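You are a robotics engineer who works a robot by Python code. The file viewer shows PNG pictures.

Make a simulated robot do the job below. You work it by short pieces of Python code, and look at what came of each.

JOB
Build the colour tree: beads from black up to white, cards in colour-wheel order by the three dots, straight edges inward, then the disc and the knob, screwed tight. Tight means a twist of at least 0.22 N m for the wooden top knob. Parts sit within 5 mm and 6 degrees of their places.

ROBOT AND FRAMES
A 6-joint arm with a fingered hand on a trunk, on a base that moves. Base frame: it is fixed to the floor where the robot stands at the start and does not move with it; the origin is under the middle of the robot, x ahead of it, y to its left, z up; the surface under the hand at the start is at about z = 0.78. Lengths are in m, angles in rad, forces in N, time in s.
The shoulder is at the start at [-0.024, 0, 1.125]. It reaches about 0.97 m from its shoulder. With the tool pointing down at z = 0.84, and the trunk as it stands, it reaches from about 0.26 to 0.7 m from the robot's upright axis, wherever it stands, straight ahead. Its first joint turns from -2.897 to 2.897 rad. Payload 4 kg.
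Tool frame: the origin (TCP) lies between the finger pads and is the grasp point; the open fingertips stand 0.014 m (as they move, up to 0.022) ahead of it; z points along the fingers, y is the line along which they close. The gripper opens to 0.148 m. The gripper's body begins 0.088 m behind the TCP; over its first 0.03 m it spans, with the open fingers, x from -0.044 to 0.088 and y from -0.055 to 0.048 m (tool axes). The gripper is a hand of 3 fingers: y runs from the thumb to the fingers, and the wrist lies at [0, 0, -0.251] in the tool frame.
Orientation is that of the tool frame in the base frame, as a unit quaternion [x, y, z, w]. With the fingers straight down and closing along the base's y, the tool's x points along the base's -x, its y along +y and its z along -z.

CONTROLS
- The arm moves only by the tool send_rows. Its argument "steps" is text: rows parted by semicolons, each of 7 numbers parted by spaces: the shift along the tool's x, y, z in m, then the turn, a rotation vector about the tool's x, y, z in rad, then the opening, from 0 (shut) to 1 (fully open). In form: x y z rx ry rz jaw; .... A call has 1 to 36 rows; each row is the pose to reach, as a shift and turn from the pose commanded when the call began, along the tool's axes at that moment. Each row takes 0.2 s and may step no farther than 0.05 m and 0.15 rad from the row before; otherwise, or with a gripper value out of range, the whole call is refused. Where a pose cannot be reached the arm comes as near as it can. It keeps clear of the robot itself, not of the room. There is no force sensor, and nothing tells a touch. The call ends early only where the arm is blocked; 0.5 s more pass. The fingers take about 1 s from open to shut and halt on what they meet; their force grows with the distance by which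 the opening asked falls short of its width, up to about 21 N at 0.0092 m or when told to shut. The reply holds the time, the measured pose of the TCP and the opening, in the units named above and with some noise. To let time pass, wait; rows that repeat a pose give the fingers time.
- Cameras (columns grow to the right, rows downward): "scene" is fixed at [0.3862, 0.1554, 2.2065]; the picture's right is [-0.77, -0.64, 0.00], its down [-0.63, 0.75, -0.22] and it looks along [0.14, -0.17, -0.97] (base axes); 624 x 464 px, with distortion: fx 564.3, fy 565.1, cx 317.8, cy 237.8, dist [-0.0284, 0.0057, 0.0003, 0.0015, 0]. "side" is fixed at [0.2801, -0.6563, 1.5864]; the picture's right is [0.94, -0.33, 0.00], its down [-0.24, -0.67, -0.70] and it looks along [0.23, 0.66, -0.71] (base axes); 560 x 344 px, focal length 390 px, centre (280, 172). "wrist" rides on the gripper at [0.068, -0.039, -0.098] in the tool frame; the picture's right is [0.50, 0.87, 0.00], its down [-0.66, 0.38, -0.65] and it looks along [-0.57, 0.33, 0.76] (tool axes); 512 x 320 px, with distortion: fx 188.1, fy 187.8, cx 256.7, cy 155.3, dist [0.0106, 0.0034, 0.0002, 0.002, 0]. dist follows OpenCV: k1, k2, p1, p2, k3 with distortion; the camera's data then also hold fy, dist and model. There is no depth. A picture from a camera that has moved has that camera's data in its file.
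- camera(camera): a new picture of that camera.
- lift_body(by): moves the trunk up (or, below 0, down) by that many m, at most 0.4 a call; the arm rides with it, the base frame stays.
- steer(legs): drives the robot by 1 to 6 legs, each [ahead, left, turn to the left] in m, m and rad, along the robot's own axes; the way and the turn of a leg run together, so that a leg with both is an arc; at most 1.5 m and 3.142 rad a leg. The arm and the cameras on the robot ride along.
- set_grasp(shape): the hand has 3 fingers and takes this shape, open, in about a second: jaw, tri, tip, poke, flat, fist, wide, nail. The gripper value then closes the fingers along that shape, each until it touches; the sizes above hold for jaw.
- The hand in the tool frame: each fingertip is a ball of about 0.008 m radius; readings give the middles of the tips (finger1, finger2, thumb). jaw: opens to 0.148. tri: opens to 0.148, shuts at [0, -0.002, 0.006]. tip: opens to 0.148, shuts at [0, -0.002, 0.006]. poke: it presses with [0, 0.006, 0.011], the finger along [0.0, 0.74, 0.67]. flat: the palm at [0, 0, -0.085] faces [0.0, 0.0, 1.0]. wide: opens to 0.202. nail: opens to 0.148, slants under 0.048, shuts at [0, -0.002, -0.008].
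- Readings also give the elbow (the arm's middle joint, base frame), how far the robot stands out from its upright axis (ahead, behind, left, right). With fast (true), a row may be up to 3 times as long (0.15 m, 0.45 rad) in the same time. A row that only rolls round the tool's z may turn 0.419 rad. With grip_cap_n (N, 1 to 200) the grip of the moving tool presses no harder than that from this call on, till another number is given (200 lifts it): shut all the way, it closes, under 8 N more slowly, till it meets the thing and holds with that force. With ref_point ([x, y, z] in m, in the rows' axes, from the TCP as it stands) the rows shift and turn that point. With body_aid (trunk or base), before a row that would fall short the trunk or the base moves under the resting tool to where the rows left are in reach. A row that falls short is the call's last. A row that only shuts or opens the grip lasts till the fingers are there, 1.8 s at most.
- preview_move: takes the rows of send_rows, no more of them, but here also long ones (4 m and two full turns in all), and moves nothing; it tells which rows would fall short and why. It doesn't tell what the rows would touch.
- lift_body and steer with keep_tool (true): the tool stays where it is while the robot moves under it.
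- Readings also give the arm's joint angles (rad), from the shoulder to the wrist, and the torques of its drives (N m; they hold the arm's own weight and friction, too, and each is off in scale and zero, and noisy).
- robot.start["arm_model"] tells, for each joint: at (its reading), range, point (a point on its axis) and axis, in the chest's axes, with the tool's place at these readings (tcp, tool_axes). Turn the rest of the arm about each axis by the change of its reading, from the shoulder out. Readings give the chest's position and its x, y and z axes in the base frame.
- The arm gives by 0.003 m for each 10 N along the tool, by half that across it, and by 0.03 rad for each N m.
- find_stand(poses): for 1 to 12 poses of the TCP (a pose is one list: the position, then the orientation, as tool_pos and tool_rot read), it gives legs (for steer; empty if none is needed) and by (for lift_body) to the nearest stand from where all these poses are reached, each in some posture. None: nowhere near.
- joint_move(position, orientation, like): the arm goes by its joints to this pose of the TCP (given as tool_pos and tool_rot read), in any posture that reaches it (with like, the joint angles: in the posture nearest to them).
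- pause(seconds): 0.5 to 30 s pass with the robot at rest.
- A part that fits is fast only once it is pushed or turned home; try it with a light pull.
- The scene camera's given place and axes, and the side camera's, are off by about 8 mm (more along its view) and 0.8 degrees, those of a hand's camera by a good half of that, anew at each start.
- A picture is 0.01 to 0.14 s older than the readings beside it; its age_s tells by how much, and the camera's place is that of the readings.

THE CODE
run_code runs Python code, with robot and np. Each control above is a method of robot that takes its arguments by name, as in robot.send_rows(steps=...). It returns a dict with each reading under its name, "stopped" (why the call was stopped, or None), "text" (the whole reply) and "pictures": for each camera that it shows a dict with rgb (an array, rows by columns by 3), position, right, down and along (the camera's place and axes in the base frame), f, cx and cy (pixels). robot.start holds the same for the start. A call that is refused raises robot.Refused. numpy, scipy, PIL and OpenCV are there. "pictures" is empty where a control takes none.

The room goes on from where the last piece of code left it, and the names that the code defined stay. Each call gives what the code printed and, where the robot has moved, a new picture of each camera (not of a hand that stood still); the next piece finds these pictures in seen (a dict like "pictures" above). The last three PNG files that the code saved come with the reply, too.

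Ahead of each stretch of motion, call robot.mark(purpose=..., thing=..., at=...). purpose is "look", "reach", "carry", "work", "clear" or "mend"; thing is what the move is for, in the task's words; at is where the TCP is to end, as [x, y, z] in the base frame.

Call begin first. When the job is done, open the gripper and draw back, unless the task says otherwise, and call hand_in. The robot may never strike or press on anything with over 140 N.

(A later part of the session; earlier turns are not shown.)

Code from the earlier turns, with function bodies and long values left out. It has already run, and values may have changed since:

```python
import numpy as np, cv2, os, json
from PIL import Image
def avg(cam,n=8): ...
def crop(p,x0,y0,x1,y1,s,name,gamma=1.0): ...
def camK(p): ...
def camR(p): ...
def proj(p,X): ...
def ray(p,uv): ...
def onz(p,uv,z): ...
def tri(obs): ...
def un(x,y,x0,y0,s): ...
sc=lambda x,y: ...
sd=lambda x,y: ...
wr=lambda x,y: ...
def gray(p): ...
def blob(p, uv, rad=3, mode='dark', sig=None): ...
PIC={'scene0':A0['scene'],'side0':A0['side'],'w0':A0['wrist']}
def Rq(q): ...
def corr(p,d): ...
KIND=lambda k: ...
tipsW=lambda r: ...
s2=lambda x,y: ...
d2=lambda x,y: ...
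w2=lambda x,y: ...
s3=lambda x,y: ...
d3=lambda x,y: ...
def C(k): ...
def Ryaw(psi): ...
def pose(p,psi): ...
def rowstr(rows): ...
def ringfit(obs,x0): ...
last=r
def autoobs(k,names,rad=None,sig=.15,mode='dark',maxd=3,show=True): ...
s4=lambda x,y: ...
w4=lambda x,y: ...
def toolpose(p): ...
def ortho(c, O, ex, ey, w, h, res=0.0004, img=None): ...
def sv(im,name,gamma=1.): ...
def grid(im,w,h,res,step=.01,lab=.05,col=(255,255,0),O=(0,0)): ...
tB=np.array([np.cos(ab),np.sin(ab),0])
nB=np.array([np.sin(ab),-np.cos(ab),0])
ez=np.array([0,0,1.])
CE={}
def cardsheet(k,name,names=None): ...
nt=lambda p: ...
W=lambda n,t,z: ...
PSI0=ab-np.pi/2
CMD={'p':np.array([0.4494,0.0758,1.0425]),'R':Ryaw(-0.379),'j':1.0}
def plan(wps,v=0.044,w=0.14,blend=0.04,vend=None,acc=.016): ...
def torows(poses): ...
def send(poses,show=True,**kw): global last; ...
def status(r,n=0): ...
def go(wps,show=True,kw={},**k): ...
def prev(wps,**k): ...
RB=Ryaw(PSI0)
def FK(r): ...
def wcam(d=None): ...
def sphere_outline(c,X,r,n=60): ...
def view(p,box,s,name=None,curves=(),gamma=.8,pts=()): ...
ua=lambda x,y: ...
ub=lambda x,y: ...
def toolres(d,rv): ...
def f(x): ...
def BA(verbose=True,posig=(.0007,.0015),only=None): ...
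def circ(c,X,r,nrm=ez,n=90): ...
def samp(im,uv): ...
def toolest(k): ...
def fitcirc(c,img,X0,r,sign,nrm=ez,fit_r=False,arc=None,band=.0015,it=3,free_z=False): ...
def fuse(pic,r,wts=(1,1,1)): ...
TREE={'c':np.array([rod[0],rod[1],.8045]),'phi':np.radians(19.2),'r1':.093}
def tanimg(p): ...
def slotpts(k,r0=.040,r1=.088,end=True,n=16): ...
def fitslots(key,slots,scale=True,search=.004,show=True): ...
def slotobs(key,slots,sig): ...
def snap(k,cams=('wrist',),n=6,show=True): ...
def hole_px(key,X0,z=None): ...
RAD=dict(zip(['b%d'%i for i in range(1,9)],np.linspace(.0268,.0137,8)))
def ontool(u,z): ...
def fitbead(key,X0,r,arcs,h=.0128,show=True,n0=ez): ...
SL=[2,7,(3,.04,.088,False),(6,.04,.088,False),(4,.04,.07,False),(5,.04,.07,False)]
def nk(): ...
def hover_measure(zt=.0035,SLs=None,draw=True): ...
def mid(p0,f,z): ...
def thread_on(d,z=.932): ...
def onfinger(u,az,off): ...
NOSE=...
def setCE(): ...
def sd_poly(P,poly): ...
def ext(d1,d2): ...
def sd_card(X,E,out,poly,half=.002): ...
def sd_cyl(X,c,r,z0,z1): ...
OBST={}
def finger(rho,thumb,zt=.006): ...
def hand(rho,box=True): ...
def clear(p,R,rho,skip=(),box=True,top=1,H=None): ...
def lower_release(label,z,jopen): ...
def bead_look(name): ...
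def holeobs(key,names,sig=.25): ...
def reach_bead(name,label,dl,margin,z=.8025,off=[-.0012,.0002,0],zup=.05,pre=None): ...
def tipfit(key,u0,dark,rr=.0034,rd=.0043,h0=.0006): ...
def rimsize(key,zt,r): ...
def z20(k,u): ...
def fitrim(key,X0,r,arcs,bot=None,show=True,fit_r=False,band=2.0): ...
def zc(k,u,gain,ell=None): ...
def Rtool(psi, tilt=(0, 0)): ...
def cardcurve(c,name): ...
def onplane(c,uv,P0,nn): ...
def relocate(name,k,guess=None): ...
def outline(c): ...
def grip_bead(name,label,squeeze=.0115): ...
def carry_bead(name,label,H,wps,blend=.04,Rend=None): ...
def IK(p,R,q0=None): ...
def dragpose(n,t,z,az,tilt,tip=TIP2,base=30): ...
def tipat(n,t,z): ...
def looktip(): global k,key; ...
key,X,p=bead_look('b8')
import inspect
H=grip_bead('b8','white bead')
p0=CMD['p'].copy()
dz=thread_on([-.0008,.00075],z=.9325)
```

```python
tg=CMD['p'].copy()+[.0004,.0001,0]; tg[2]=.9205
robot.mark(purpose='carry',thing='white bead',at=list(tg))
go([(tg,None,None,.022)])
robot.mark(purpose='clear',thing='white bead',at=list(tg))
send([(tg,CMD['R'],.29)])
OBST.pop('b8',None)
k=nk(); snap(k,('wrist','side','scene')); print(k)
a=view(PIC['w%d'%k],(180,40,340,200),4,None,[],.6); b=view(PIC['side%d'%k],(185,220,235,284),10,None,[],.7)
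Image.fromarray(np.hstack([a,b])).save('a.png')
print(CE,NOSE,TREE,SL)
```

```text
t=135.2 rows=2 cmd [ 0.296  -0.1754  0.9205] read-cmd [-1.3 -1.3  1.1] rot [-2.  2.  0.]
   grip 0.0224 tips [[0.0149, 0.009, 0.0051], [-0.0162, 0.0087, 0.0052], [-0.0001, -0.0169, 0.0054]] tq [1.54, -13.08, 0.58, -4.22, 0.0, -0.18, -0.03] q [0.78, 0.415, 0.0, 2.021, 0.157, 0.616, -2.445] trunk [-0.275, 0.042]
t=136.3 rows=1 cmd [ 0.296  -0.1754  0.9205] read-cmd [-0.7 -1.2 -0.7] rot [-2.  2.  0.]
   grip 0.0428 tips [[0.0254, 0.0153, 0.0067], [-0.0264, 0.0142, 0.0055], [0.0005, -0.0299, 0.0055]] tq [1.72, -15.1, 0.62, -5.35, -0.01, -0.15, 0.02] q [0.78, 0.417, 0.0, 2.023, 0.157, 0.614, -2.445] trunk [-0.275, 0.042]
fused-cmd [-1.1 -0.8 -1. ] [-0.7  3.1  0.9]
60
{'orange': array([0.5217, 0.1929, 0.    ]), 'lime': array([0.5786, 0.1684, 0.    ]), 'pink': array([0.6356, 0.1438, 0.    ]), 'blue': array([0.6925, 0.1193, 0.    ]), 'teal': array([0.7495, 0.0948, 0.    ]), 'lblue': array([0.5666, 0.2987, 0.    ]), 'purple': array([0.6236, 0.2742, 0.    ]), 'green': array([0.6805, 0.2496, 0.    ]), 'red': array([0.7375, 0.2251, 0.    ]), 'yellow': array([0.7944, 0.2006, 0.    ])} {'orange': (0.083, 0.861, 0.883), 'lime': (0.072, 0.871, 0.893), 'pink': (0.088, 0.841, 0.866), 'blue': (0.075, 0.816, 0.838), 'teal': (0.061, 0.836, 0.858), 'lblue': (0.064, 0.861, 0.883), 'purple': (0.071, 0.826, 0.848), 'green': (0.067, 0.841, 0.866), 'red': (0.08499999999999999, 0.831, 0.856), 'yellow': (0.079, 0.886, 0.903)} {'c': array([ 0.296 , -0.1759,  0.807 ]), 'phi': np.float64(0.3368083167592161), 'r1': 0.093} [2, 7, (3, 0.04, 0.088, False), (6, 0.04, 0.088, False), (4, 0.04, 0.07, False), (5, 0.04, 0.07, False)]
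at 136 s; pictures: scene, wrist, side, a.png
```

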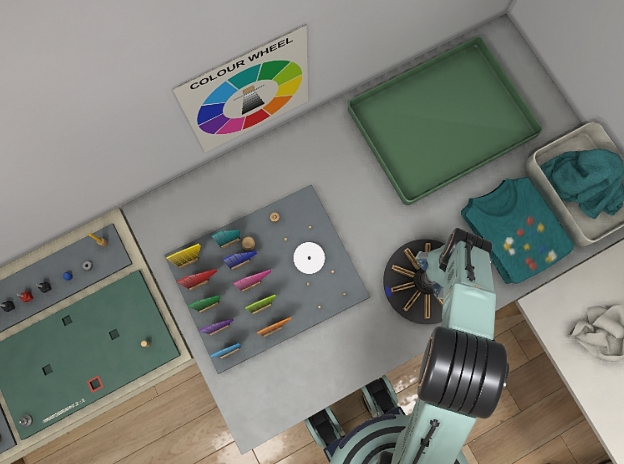

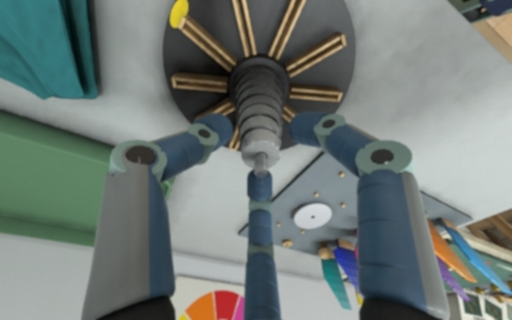

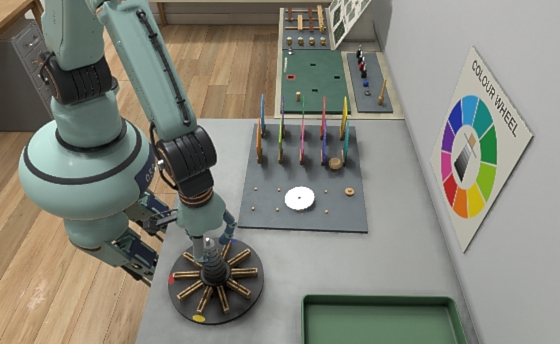

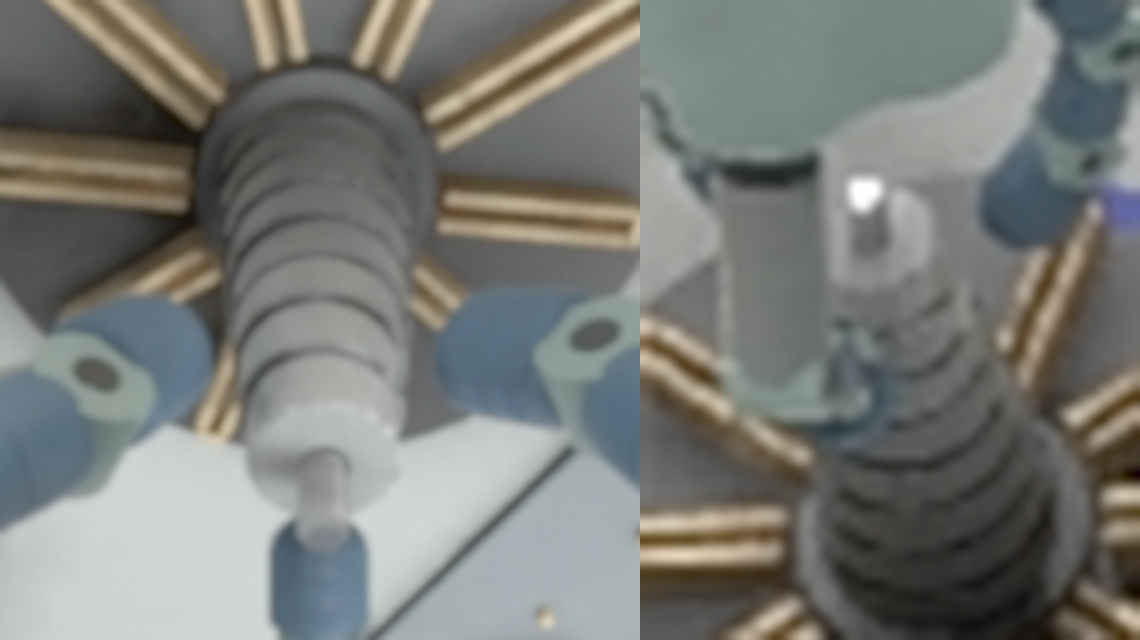

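```python
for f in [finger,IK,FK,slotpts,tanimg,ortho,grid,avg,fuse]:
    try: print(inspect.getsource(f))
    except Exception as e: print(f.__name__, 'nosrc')
print([ (j['range']) for j in robot.start['arm_model']['joints']] if 'joints' in robot.start['arm_model'] else robot.start['arm_model'])
print(finger(.0125).round(4)); print(OBST.keys()); print(RAD)
```

```text
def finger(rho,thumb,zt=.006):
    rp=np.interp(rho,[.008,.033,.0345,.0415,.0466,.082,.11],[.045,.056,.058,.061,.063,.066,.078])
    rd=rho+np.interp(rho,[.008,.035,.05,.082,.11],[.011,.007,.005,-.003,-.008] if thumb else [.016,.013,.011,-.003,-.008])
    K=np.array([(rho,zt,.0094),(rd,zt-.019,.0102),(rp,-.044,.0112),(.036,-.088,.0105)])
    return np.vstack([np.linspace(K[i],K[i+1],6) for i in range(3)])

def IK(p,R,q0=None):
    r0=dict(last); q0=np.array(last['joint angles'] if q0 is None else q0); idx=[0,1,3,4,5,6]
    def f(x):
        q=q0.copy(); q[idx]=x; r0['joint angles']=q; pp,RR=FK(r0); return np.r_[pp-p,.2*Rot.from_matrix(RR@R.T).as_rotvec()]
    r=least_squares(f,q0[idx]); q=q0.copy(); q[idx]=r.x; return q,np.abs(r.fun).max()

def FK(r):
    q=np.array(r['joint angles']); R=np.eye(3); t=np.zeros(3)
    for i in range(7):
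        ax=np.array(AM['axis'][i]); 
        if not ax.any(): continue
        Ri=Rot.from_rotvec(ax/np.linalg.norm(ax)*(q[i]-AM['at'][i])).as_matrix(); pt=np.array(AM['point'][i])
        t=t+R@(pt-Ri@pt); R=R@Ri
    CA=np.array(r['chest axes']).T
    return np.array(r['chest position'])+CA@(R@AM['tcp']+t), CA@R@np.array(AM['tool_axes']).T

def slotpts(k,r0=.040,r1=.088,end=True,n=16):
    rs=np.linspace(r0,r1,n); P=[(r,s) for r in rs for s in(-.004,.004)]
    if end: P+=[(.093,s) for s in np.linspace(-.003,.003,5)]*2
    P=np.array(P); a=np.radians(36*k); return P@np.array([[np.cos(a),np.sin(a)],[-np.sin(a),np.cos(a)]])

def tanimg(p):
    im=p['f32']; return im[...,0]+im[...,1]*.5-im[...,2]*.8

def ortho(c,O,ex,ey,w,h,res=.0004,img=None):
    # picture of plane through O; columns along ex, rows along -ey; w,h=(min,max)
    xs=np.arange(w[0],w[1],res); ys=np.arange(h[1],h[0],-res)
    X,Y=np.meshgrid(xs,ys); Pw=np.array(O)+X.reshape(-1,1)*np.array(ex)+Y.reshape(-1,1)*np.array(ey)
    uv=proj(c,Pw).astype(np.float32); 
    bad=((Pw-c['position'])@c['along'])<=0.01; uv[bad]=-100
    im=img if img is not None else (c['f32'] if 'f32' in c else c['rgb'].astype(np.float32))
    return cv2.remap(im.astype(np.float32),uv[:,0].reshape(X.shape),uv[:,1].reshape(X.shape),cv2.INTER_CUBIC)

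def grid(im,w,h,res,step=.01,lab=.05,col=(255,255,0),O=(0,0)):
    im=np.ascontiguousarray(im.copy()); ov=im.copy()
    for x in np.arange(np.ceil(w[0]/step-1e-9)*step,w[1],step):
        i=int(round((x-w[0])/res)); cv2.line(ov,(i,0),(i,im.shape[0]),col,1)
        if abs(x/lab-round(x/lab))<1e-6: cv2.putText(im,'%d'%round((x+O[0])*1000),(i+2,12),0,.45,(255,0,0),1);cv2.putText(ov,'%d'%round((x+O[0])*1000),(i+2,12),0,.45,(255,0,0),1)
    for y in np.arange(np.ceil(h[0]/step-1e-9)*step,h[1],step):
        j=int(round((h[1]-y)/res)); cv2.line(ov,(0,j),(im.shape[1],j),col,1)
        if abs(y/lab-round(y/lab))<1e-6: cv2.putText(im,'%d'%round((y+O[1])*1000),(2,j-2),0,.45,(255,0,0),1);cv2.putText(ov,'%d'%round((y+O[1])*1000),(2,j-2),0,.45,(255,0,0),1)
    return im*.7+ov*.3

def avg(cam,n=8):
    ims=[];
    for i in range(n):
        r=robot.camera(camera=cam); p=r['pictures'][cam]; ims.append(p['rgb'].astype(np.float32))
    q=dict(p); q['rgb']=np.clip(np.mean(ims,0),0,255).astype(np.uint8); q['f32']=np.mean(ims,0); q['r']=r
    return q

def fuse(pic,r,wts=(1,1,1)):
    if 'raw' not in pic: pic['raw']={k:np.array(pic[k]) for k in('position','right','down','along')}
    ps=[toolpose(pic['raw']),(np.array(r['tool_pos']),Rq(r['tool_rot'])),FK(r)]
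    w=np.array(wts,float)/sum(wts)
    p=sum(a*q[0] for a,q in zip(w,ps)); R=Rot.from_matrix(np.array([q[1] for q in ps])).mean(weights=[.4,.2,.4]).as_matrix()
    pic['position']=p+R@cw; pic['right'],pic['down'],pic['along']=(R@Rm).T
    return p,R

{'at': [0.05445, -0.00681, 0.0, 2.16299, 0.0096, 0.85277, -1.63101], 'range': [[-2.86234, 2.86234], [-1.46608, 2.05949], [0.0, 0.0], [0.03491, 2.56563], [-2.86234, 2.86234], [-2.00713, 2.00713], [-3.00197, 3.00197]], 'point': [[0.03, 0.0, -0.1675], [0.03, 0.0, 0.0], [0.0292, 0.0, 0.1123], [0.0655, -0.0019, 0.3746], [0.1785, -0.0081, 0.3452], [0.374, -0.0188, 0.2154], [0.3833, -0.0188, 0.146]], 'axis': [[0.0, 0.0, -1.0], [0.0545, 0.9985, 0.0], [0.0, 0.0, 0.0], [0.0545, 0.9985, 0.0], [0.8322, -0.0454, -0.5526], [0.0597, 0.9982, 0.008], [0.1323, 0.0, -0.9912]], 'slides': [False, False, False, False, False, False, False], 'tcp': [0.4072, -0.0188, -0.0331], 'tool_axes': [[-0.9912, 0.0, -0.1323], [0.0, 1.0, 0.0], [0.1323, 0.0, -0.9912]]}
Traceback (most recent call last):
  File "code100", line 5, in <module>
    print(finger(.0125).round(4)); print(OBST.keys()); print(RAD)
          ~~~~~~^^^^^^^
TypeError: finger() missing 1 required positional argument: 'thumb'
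at 136 s; pictures: none, as the robot has not moved
```

```python
print(finger(.0125,False).round(4)[::5]); print(list(OBST)); print(RAD)
SLOT=['lblue','blue','purple','pink','red','orange','yellow','lime','green','teal']
def slotdir(k): a=TREE['phi']+np.radians(36*k); return np.array([np.cos(a),np.sin(a),0])
for k,nm in enumerate(SLOT):
    for dl in(-90,90):
        Rp=Ryaw(PSI0+np.radians(dl)); p=CE[nm]-.02*tB+[0,0,.905]
        q,e=IK(p,Rp,[0,1,0,1.1,0,.9,-1.6-np.radians(dl)])
        dy=TREE['phi']+np.radians(36*k)-np.arctan2(-tB[1],-tB[0]); Rt=Ryaw(PSI0+np.radians(dl)+dy); pt=TREE['c']+.056*slotdir(k); pt[2]=.905
        q7=(-2.44-np.radians(dl)-dy+np.pi)%(2*np.pi)-np.pi
        q2,e2=IK(pt,Rt,[.78,.4,0,2,.15,.6,q7])
        print(nm,dl,'pick',q.round(2),'%.4f'%e,'| put',q2.round(2),'%.4f'%e2,'dq7 %.2f'%(q2[6]-q[6]))
ks=[k for k in PIC if k.startswith('w')]
for k in ks:
    c=C(k); 
    print(k,np.round(nt(c['position']),3),round(c['position'][2],3),end=' | ')
```

```text
[[ 0.0125  0.006   0.0094]
 [ 0.028  -0.013   0.0102]
 [ 0.0432 -0.0378  0.011 ]
 [ 0.0404 -0.0704  0.0108]]
['orange', 'rack_orange', 'lime', 'rack_lime', 'pink', 'rack_pink', 'blue', 'rack_blue', 'teal', 'rack_teal', 'lblue', 'rack_lblue', 'purple', 'rack_purple', 'green', 'rack_green', 'red', 'rack_red', 'yellow', 'rack_yellow', 'peg0', 'peg1', 'peg2', 'peg3', 'peg4', 'peg5', 'peg6', 'peg7', 'tan', 'knob', 'disc', 'board']
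{'b1': np.float64(0.0268), 'b2': np.float64(0.02492857142857143), 'b3': np.float64(0.02305714285714286), 'b4': np.float64(0.021185714285714287), 'b5': 0.019, 'b6': 0.0172, 'b7': 0.0153, 'b8': 0.0135}
lblue -90 pick [-0.5   0.43  0.    2.01 -0.12  0.58  0.62] 0.0000 | put [0.65 0.45 0.   2.   0.14 0.59 3.23] 0.0000 dq7 2.60
lblue 90 pick [-0.5   0.43  0.    2.01 -0.12  0.58 -2.52] 0.0000 | put [0.65 0.45 0.   2.   0.14 0.59 0.09] 0.0000 dq7 2.60
blue -90 pick [-0.16  0.69  0.    1.46 -0.03  0.86  0.21] 0.0000 | put [0.66 0.39 0.   2.11 0.16 0.53 2.57] 0.0000 dq7 2.36
blue 90 pick [-0.16  0.69  0.    1.46 -0.03  0.86 -2.93] 0.0000 | put [ 0.66  0.39  0.    2.11  0.16  0.53 -0.57] 0.0000 dq7 2.36
purple -90 pick [-0.44  0.53  0.    1.81 -0.09  0.68  0.53] 0.0000 | put [0.72 0.36 0.   2.2  0.19 0.49 1.86] 0.0000 dq7 1.32
purple 90 pick [-0.44  0.53  0.    1.81 -0.09  0.68 -2.61] 0.0000 | put [ 0.72  0.36  0.    2.2   0.19  0.49 -1.28] 0.0000 dq7 1.32
pink -90 pick [-0.18  0.56  0.    1.72 -0.04  0.73  0.24] 0.0000 | put [0.81 0.36 0.   2.21 0.21 0.49 1.12] 0.0000 dq7 0.88
pink 90 pick [-0.18  0.56  0.    1.72 -0.04  0.73 -2.9 ] 0.0000 | put [ 0.81  0.36  0.    2.21  0.21  0.49 -2.02] 0.0000 dq7 0.88
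red -90 pick [-0.35  0.77  0.    1.31 -0.06  0.94  0.41] 0.0000 | put [0.88 0.4  0.   2.14 0.21 0.52 0.43] 0.0000 dq7 0.02
red 90 pick [-0.35  0.77  0.    1.31 -0.06  0.94 -2.73] 0.0000 | put [ 0.88  0.4   0.    2.14  0.21  0.52 -2.71] 0.0000 dq7 0.02
orange -90 pick [-0.25  0.35  0.    2.16 -0.07  0.5   0.34] 0.0000 | put [ 0.9   0.46  0.    2.03  0.19  0.58 -0.21] 0.0000 dq7 -0.54
orange 90 pick [-0.25  0.35  0.    2.16 -0.07  0.5  -2.81] 0.0000 | put [0.9  0.46 0.   2.03 0.19 0.58 2.94] 0.0000 dq7 5.74
yellow -90 pick [-0.31  0.95  0.    0.94 -0.05  1.13  0.36] 0.0000 | put [ 0.88  0.51  0.    1.91  0.17  0.64 -0.79] 0.0000 dq7 -1.15
yellow 90 pick [-0.31  0.95  0.    0.94 -0.05  1.13 -2.78] 0.0000 | put [0.88 0.51 0.   1.91 0.17 0.64 2.36] 0.0000 dq7 5.14
lime -90 pick [-0.21  0.45  0.    1.95 -0.05  0.61  0.28] 0.0000 | put [ 0.82  0.55  0.    1.83  0.16  0.68 -1.34] 0.0000 dq7 -1.62
lime 90 pick [-0.21  0.45  0.    1.95 -0.05  0.61 -2.86] 0.0000 | put [0.82 0.55 0.   1.83 0.16 0.68 1.8 ] 0.0000 dq7 4.66
green -90 pick [-0.39  0.64  0.    1.58 -0.07  0.8   0.46] 0.0000 | put [ 0.75  0.54  0.    1.82  0.14  0.68 -1.89] 0.0000 dq7 -2.35
green 90 pick [-0.39  0.64  0.    1.58 -0.07  0.8  -2.68] 0.0000 | put [0.75 0.54 0.   1.82 0.14 0.68 1.25] 0.0000 dq7 3.93
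teal -90 pick [-0.14  0.85  0.    1.13 -0.02  1.03  0.18] 0.0000 | put [ 0.69  0.51  0.    1.89  0.14  0.65 -2.45] 0.0000 dq7 -2.64
teal 90 pick [-0.14  0.85  0.    1.13 -0.02  1.03 -2.96] 0.0000 | put [0.69 0.51 0.   1.89 0.14 0.65 0.69] 0.0000 dq7 3.64
w0 [0.277 0.054 1.136] 1.136 | w1 [0.313 0.203 1.136] 1.136 | w2 [0.559 0.208 0.96 ] 0.96 | w3 [0.557 0.215 0.895] 0.895 | w4 [ 0.344 -0.043  1.091] 1.091 | w5 [ 0.296 -0.07   1.056] 1.056 | w6 [ 0.273 -0.085  1.048] 1.048 | w7 [ 0.274 -0.084  1.029] 1.029 | w8 [ 0.274 -0.084  1.024] 1.024 | w9 [ 0.273 -0.084  1.018] 1.018 | w10 [ 0.273 -0.085  0.948] 0.948 | w11 [0.556 0.131 0.897] 0.897 | w12 [0.556 0.131 0.897] 0.897 | w13 [ 0.272 -0.084  1.047] 1.047 | w14 [ 0.272 -0.086  1.025] 1.025 | w15 [0.4   0.078 0.92 ] 0.92 | w16 [0.4   0.077 0.897] 0.897 | w17 [ 0.272 -0.085  1.047] 1.047 | w18 [ 0.271 -0.085  1.025] 1.025 | w19 [0.402 0.14  0.897] 0.897 | w20 [0.402 0.139 0.897] 0.897 | w21 [ 0.274 -0.085  1.047] 1.047 | w22 [ 0.271 -0.088  1.033] 1.033 | w23 [ 0.27  -0.087  1.028] 1.028 | w24 [ 0.27  -0.087  1.028] 1.028 | w25 [ 0.27  -0.086  1.024] 1.024 | w26 [0.358 0.324 0.924] 0.924 | w27 [0.358 0.322 0.903] 0.903 | w28 [ 0.278 -0.09   1.051] 1.051 | w30 [0.355 0.322 0.898] 0.898 | w31 [0.355 0.322 0.898] 0.898 | w32 [0.355 0.322 0.898] 0.898 | w33 [ 0.271 -0.088  1.047] 1.047 | w34 [ 0.272 -0.088  1.029] 1.029 | w35 [ 0.271 -0.088  1.029] 1.029 | w36 [ 0.272 -0.087  1.026] 1.026 | w37 [0.271 0.439 0.921] 0.921 | w38 [0.233 0.454 0.907] 0.907 | w39 [0.179 0.455 0.901] 0.901 | w40 [0.238 0.455 0.918] 0.918 | w41 [0.221 0.458 0.911] 0.911 | w42 [0.197 0.458 0.901] 0.901 | w43 [0.235 0.458 0.897] 0.897 | w44 [0.215 0.456 0.903] 0.903 | w45 [0.197 0.458 0.897] 0.897 | w46 [0.298 0.344 0.909] 0.909 | w47 [0.296 0.345 0.891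] 0.891 | w48 [ 0.27  -0.088  1.048] 1.048 | w49 [ 0.27  -0.085  1.03 ] 1.03 | w50 [ 0.269 -0.086  1.028] 1.028 | w51 [ 0.27  -0.085  1.024] 1.024 | w52 [0.485 0.298 0.919] 0.919 | w53 [0.483 0.301 0.897] 0.897 | w54 [ 0.271 -0.085  1.047] 1.047 | w55 [ 0.272 -0.084  1.025] 1.025 | w56 [0.613 0.134 0.897] 0.897 | w57 [0.613 0.134 0.897] 0.897 | w58 [ 0.272 -0.087  1.047] 1.047 | w59 [ 0.271 -0.086  1.026] 1.026 | w60 [ 0.271 -0.086  1.013] 1.013 |
at 136 s; pictures: none, as the robot has not moved
```

```python
RIN=.035
def treecard(nm,X,rin=None):
    k=SLOT.index(nm); u=slotdir(k); E=np.r_[TREE['c'][:2],0]+(rin or RIN)*u
    return sd_card(X,E,u,outline(nm),.0015)
def sd_stack(X):
    r=np.linalg.norm(X[:,:2]-TREE['c'][:2],axis=1)
    return sd_poly(np.c_[r,X[:,2]],np.array([(-.03,.78),(.033,.78),(.033,.807),(.027,.807),(.027,.821),(.0135,.917),(.0045,.917),(.0045,.935),(-.03,.935)]))
def putpose(nm,dl,s,z,yoff=-.0032):
    k=SLOT.index(nm); u=slotdir(k); dy=np.arctan2(u[1],u[0])-np.arctan2(-tB[1],-tB[0]); R=Ryaw(PSI0+np.radians(dl)+dy)
    p=np.r_[TREE['c'][:2],z]+(RIN+s)*u-yoff*R[:,1]; return p,R
def width_at(nm,z):
    w,z0,z1=NOSE[nm]; return np.interp(z,[z1,.9165],[w,.028])
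for nm in SLOT:
    k=SLOT.index(nm); dl=90 if nm=='lblue' else -90
    for d in(.010,.015,.020):
        zb=.9165-d; w=width_at(nm,zb); s=min(max(w/2,w-.02),.035); p,R=putpose(nm,dl,s,zb+.006); o=[]
        for rho in(.0125,.017,.02):
            Hh,lab=hand(rho); X=p+Hh[:,:3]@R.T
            o.append([round(float((f-Hh[:,3]).min()*1e3),1) for f in (treecard(SLOT[k-1],X),treecard(SLOT[(k+1)%10],X),sd_stack(X))])
        print('%-7s d %.3f w %.3f s %.3f'%(nm,d,w,s),o)
cardsheet('w0','a.png'); cardsheet('w1','b.png')
```

```text
lblue   d 0.010 w 0.039 s 0.019 [[-2.7, 6.9, 12.6], [-5.5, 4.0, 10.9], [-7.6, 2.0, 10.0]]
lblue   d 0.015 w 0.044 s 0.024 [[-3.7, 6.5, 14.9], [-6.0, 4.4, 13.4], [-8.4, 2.6, 12.2]]
lblue   d 0.020 w 0.049 s 0.029 [[-3.3, 7.4, 17.8], [-5.6, 5.4, 16.3], [-8.1, 4.4, 15.2]]
blue    d 0.010 w 0.034 s 0.017 [[5.7, -3.5, 10.7], [2.7, -6.4, 9.2], [0.8, -6.8, 8.1]]
blue    d 0.015 w 0.037 s 0.018 [[4.0, -5.7, 10.5], [1.5, -8.2, 8.8], [-0.5, -8.0, 7.8]]
blue    d 0.020 w 0.040 s 0.020 [[1.8, -7.5, 10.1], [-0.7, -8.6, 8.8], [-2.2, -8.5, 8.1]]
purple  d 0.010 w 0.034 s 0.017 [[5.8, -3.5, 10.9], [2.8, -6.4, 9.3], [0.9, -6.9, 8.2]]
purple  d 0.015 w 0.037 s 0.019 [[4.1, -5.6, 10.7], [1.6, -8.3, 8.9], [-0.3, -8.1, 8.0]]
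purple  d 0.020 w 0.041 s 0.021 [[2.1, -7.2, 10.5], [-0.4, -9.0, 9.2], [-1.9, -9.0, 8.5]]
pink    d 0.010 w 0.040 s 0.020 [[7.2, -2.5, 13.1], [4.3, -5.2, 11.4], [2.3, -7.5, 10.4]]
pink    d 0.015 w 0.046 s 0.026 [[7.3, -2.9, 16.3], [5.3, -5.5, 14.7], [3.7, -7.4, 13.6]]
pink    d 0.020 w 0.052 s 0.032 [[9.1, -2.4, 19.6], [7.3, -4.5, 18.2], [6.3, -6.7, 17.1]]
red     d 0.010 w 0.037 s 0.019 [[6.6, -3.0, 12.1], [3.6, -5.9, 10.4], [1.7, -7.6, 9.5]]
red     d 0.015 w 0.042 s 0.022 [[5.6, -4.6, 13.4], [3.5, -7.0, 11.7], [1.5, -9.5, 10.6]]
red     d 0.020 w 0.047 s 0.027 [[5.6, -4.3, 15.7], [3.4, -7.2, 14.1], [2.2, -9.6, 13.1]]
orange  d 0.010 w 0.044 s 0.024 [[9.5, -0.4, 16.8], [6.8, -3.3, 14.9], [4.8, -5.1, 13.7]]
orange  d 0.015 w 0.053 s 0.033 [[11.6, 0.6, 22.0], [10.0, -2.6, 20.2], [8.7, -4.5, 19.0]]
orange  d 0.020 w 0.061 s 0.035 [[11.6, -0.9, 22.2], [9.8, -3.4, 20.7], [8.9, -4.8, 19.8]]
yellow  d 0.010 w 0.066 s 0.035 [[15.7, 4.4, 25.8], [13.5, 1.7, 23.8], [11.8, -0.4, 22.4]]
yellow  d 0.015 w 0.079 s 0.035 [[13.3, 2.0, 24.1], [11.6, -1.4, 22.1], [10.1, -3.5, 21.0]]
yellow  d 0.020 w 0.079 s 0.035 [[11.2, -0.9, 22.2], [9.2, -3.4, 20.7], [8.0, -4.8, 19.8]]
lime    d 0.010 w 0.047 s 0.027 [[10.7, 0.7, 18.8], [8.0, -2.3, 16.7], [6.1, -3.9, 15.5]]
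lime    d 0.015 w 0.056 s 0.035 [[12.8, 2.0, 24.1], [10.7, -1.4, 22.1], [9.4, -3.5, 21.0]]
lime    d 0.020 w 0.065 s 0.035 [[10.5, -0.9, 22.2], [8.3, -3.4, 20.7], [6.7, -4.8, 19.8]]
green   d 0.010 w 0.036 s 0.018 [[6.2, -3.3, 11.4], [3.2, -6.2, 9.8], [1.2, -7.3, 8.8]]
green   d 0.015 w 0.040 s 0.020 [[4.5, -5.5, 11.6], [2.2, -8.3, 9.8], [0.2, -8.3, 8.8]]
green   d 0.020 w 0.043 s 0.023 [[3.7, -5.5, 12.9], [1.1, -9.2, 11.4], [-0.3, -10.3, 10.5]]
teal    d 0.010 w 0.034 s 0.017 [[5.6, -3.6, 10.6], [2.6, -6.4, 9.1], [0.7, -6.7, 8.0]]
teal    d 0.015 w 0.036 s 0.018 [[3.9, -5.6, 10.3], [1.3, -8.0, 8.6], [-0.6, -7.9, 7.6]]
teal    d 0.020 w 0.039 s 0.020 [[1.6, -7.7, 9.8], [-0.8, -8.3, 8.5], [-2.3, -8.2, 7.8]]
at 136 s; pictures: a.png, b.png
```

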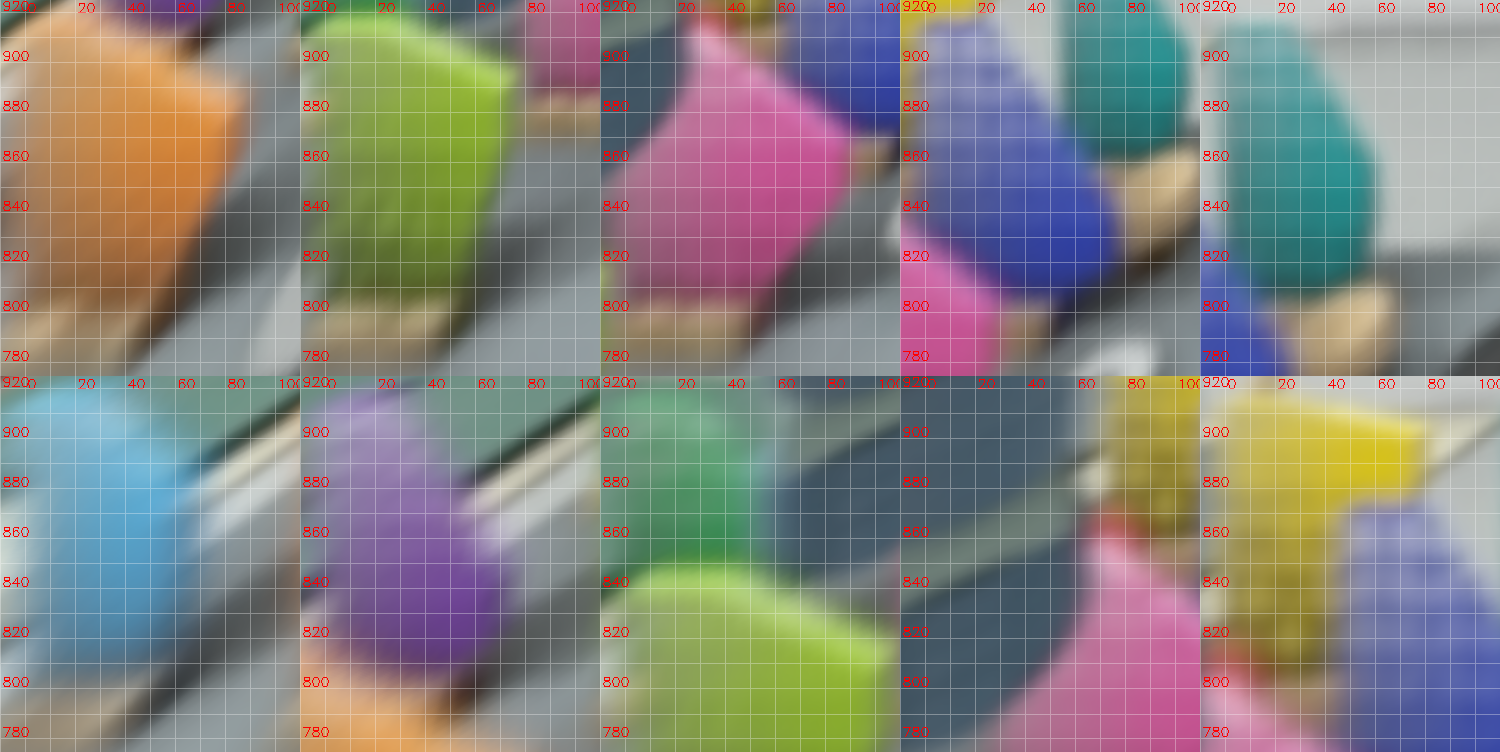

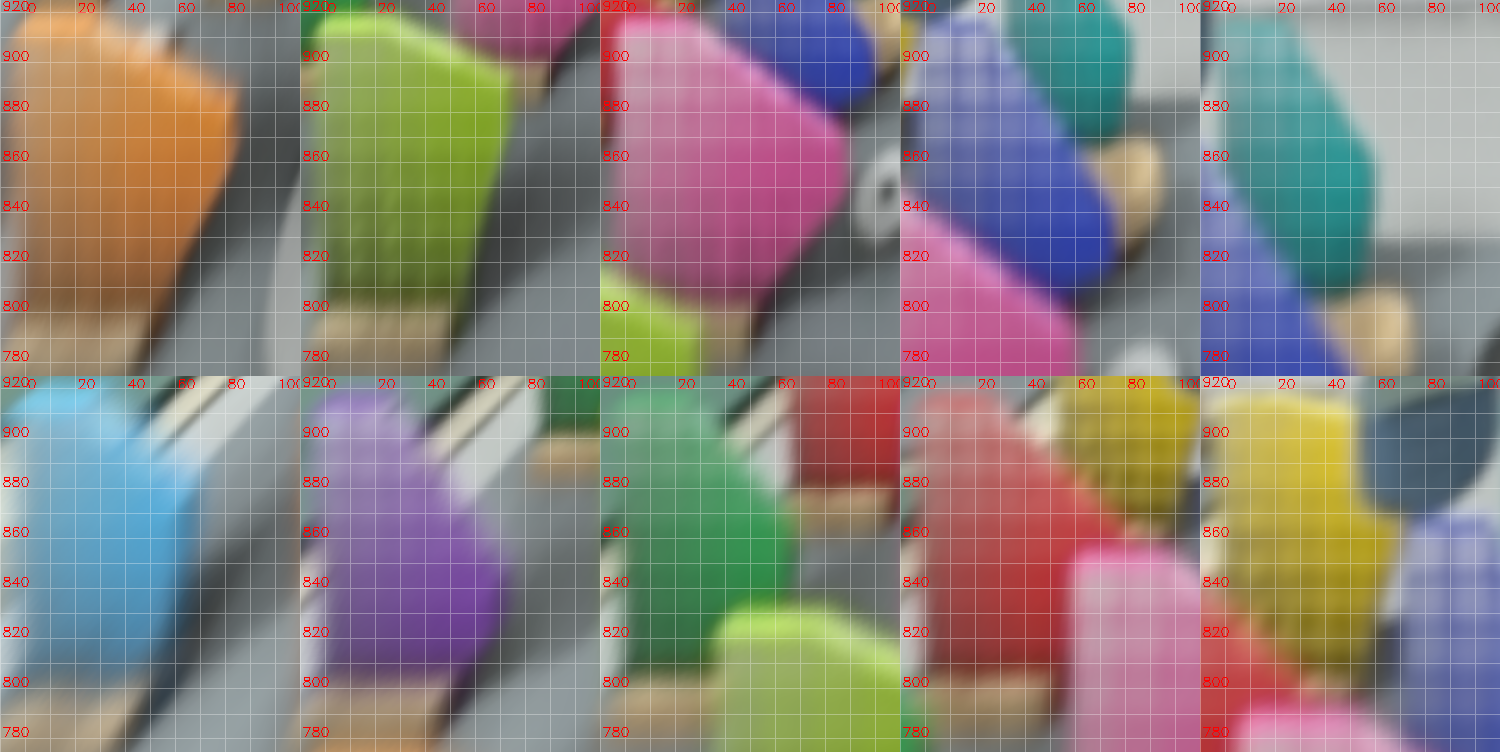

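```python
q,_,c=fitslots('w10',SL)
rows=[]
for k in(2,7,3,6):
    u=slotdir(k); v=np.cross(ez,u); w,h=(.025,.105),(-.012,.012)
    rows.append(grid(ortho(C('w10'),TREE['c']+np.r_[q[:2],0],u,v,w,h,.00008),w,h,.00008,.005,.01,(0,255,255)))
sv(np.vstack(rows),'a.png',.8)
view(PIC['w10'],(60,0,460,260),3,'b.png',[],.7);print(C('w10')['position']-TREE['c'])
```

```text
w10 d(mm) [0.13 0.03] dphi(deg) 0.11 scale -0.0016 score 50.4
[-0.0795 -0.0111  0.1407]
at 136 s; pictures: a.png, b.png
```

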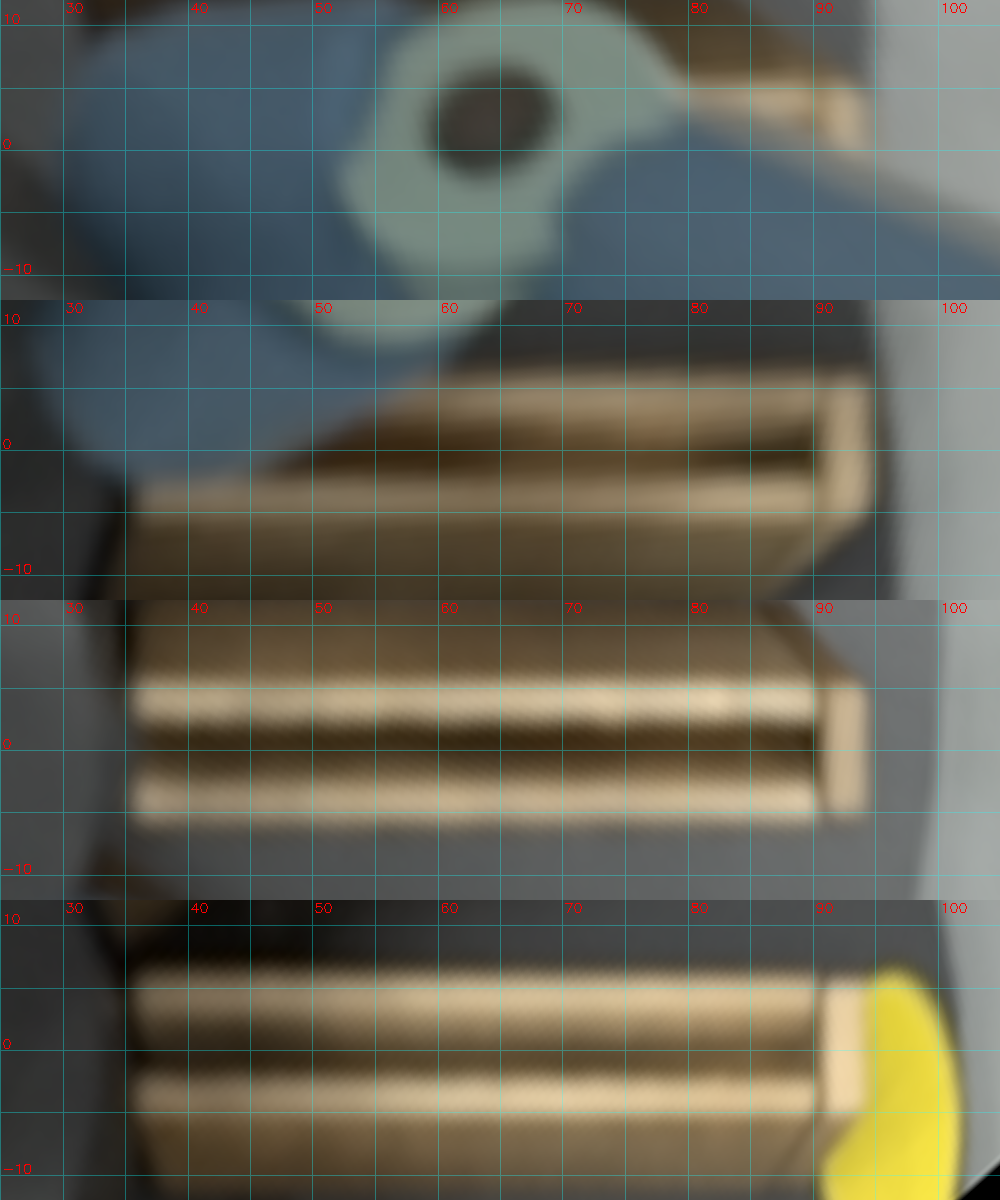

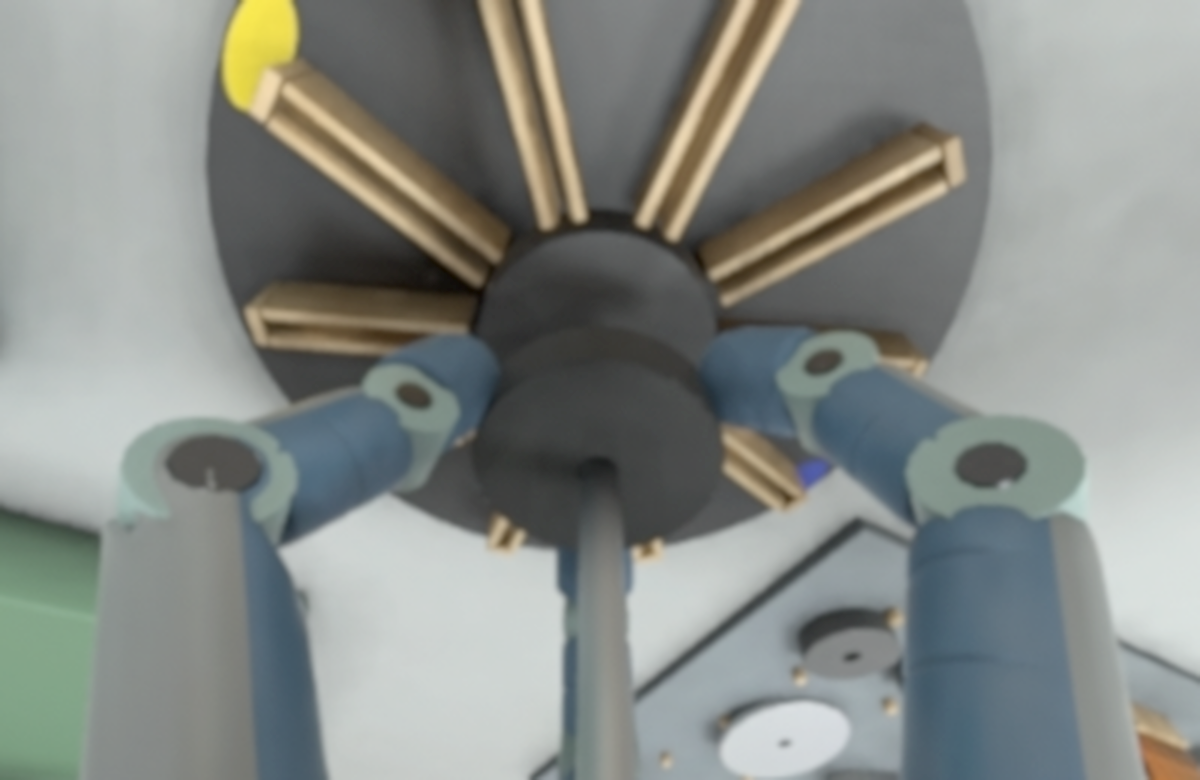

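```python
GR={'lime':(.028,.016),'green':(.020,.015),'teal':(.018,.015),'lblue':(.022,.015),'blue':(.018,.015),'purple':(.019,.015),'pink':(.023,.016),'red':(.021,.015),'orange':(.027,.016),'yellow':(.040,.013)}
RC=Ryaw(PSI0+np.radians(-89.55)); OFF=np.array([-.0009,-.0006,0])
def grippose(nm,yoff=-.0032):
    s,d=GR[nm]; return CE[nm]-s*RC[:,0]-yoff*RC[:,1]+[0,0,.9165-d+.006]
g=grippose('lime')-OFF; p0=CMD['p'].copy()
robot.mark(purpose='reach',thing='lime card',at=list(g))
wps=[(p0+[0,0,.055],RB,None),(np.r_[g[:2],.975],RC,.25),(np.r_[g[:2],.94],RC,.25,.02)]
ps=plan(wps,blend=[.025,.03]); print(len(ps),'clearance',min(clear(p,R,j*.074+.009)[0] for p,R,j in ps))
send(ps)
k=nk(); snap(k,('wrist','side','scene'))
view(PIC['w%d'%k],(130,20,390,220),4,'a.png',[cardcurve(C('w%d'%k),'lime')],.7)
```

```text
16 clearance (14.0, 'lime', 'F1')
t=139.8 rows=16 cmd [0.5715 0.1419 0.94  ] read-cmd [ 0.  -1.8 -1.3] rot [ 3. -1. -2.]
   grip 0.0387 tips [[0.0236, 0.0135, 0.0061], [-0.0229, 0.0125, 0.005], [0.0003, -0.0266, 0.0063]] tq [0.17, -16.05, 0.7, -5.35, 0.11, -0.2, -0.01] q [-0.188, 0.387, 0.0, 1.932, -0.033, 0.695, 0.239] trunk [-0.275, 0.042]
fused-cmd [-0.1 -2.1 -1.6] [ 3.7  1.  -3.1]
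at 140 s; pictures: scene, wrist, side, a.png
```

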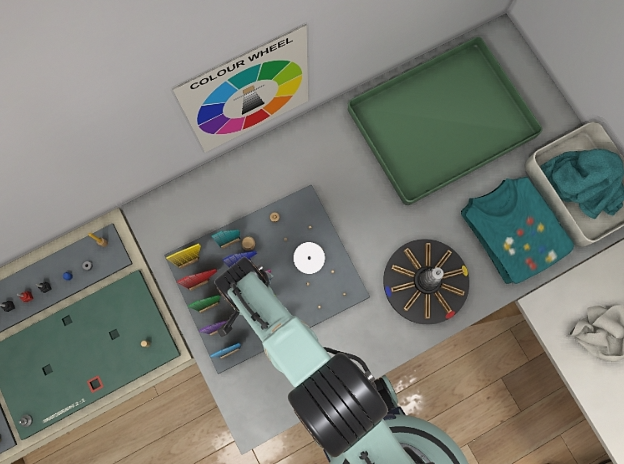

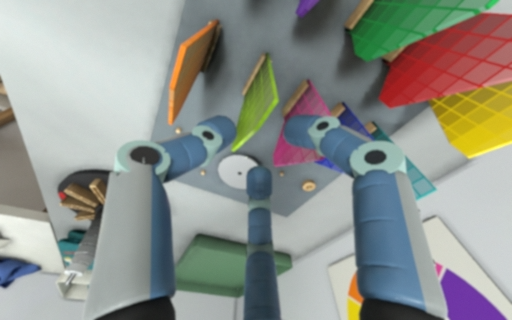

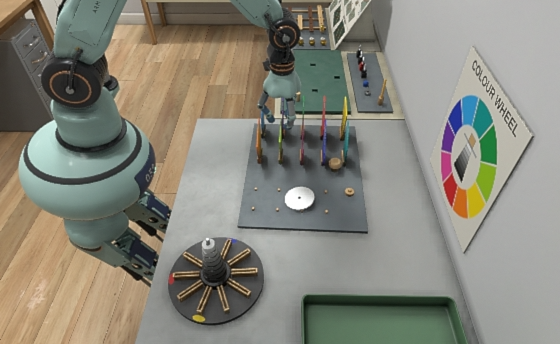

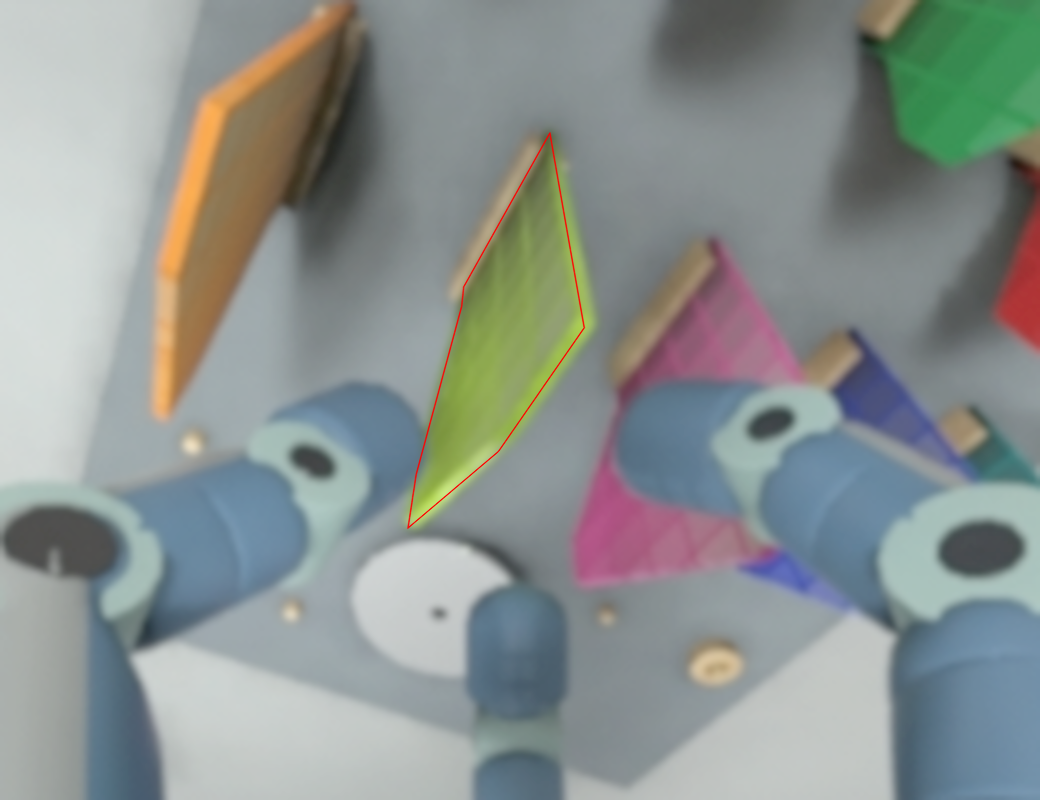

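```python
KC0='w%d'%k
def face(key,nm,side=-1,res=.0003,w=(-.01,.10),h=(.78,.925),E=None):
    E=CE[nm] if E is None else E
    return grid(ortho(C(key),E+side*.0015*nB,-tB,ez,w,h,res),w,h,res,.01,.02,(255,255,255))
sv(np.vstack([np.hstack([face(KC0,n) for n in('lime','pink','green','red')]),np.hstack([face(KC0,'yellow'),face(KC0,'orange',1),face('w31','orange'),face('w47','orange')])]),'a.png',.7)
view(PIC[KC0],(140,0,512,200),4,'b.png',[],.7);
```

```text
at 140 s; pictures: a.png, b.png
```

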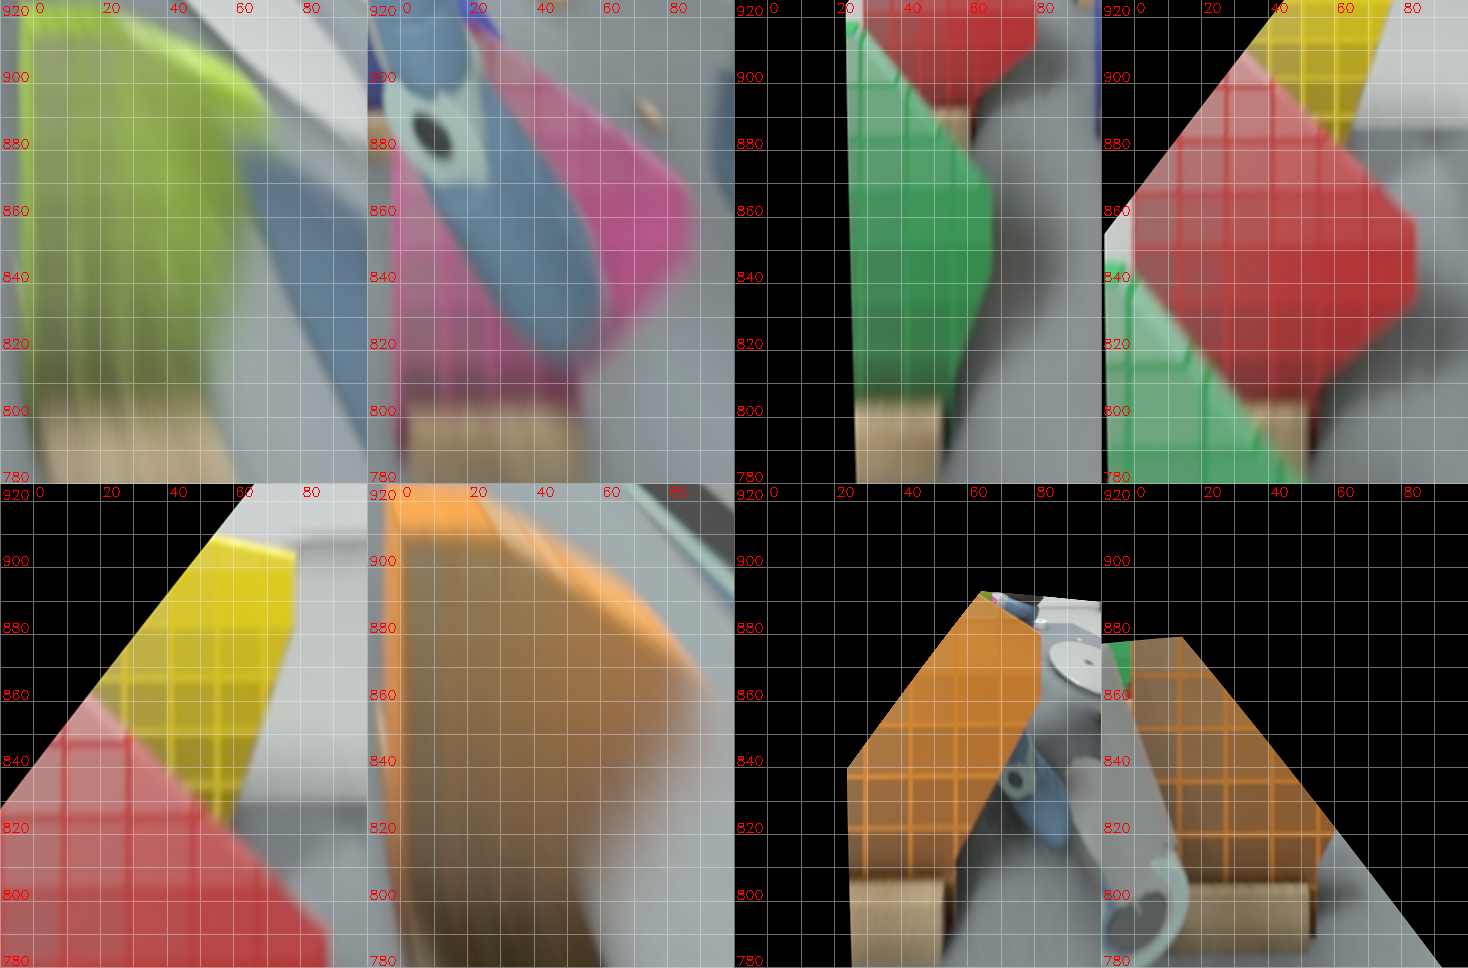

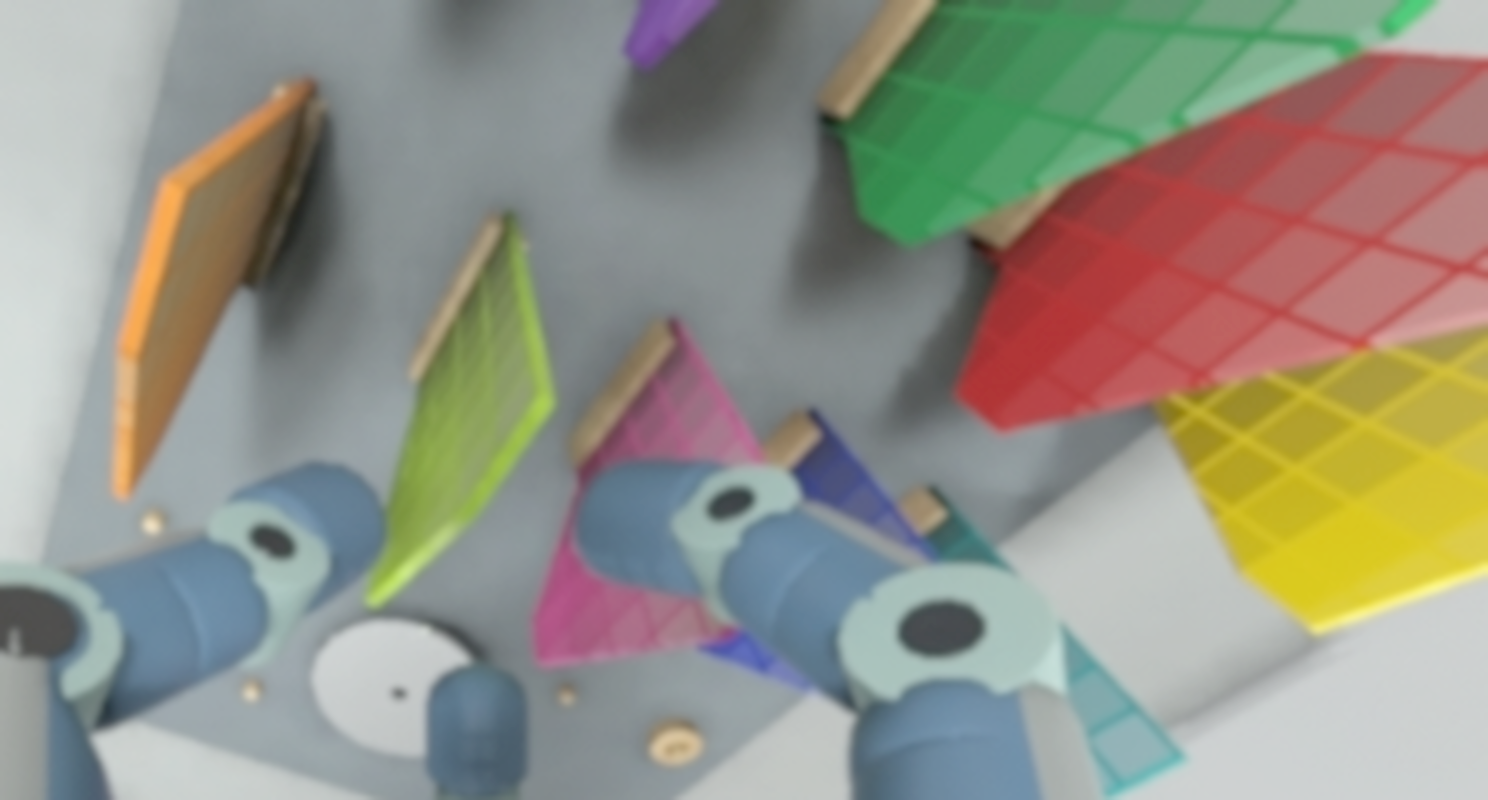

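```python
w,h=(-.01,.04),(-.012,.012)
A=[grid(ortho(C(KC0),CE[n]+[0,0,.9165],-tB,nB,w,h,.00007),w,h,.00007,.002,.01,(255,255,255)) for n in('orange','lime')]
w,h=(-.045,.045),(-.045,.045); B=[]
for key in('w4','w10'):
    q,_,c=fitslots(key,SL)
    im=grid(ortho(C(key),TREE['c']+np.r_[q[:2],0],[1,0,0],[0,1,0],w,h,.000126),w,h,.000126,.01,.01,(0,255,255))
    im=np.ascontiguousarray(im); cv2.circle(im,(357,357),int(.0335/.000126),(255,0,0),1); B.append(im)
sv(np.hstack(A),'a.png',.9); sv(np.hstack(B),'b.png',.55)
```

```text
w4 d(mm) [ 1.86 -0.02] dphi(deg) 0.00 scale -0.0000 score 0.3
w10 d(mm) [0.13 0.03] dphi(deg) 0.11 scale -0.0016 score 50.4
at 140 s; pictures: a.png, b.png
```

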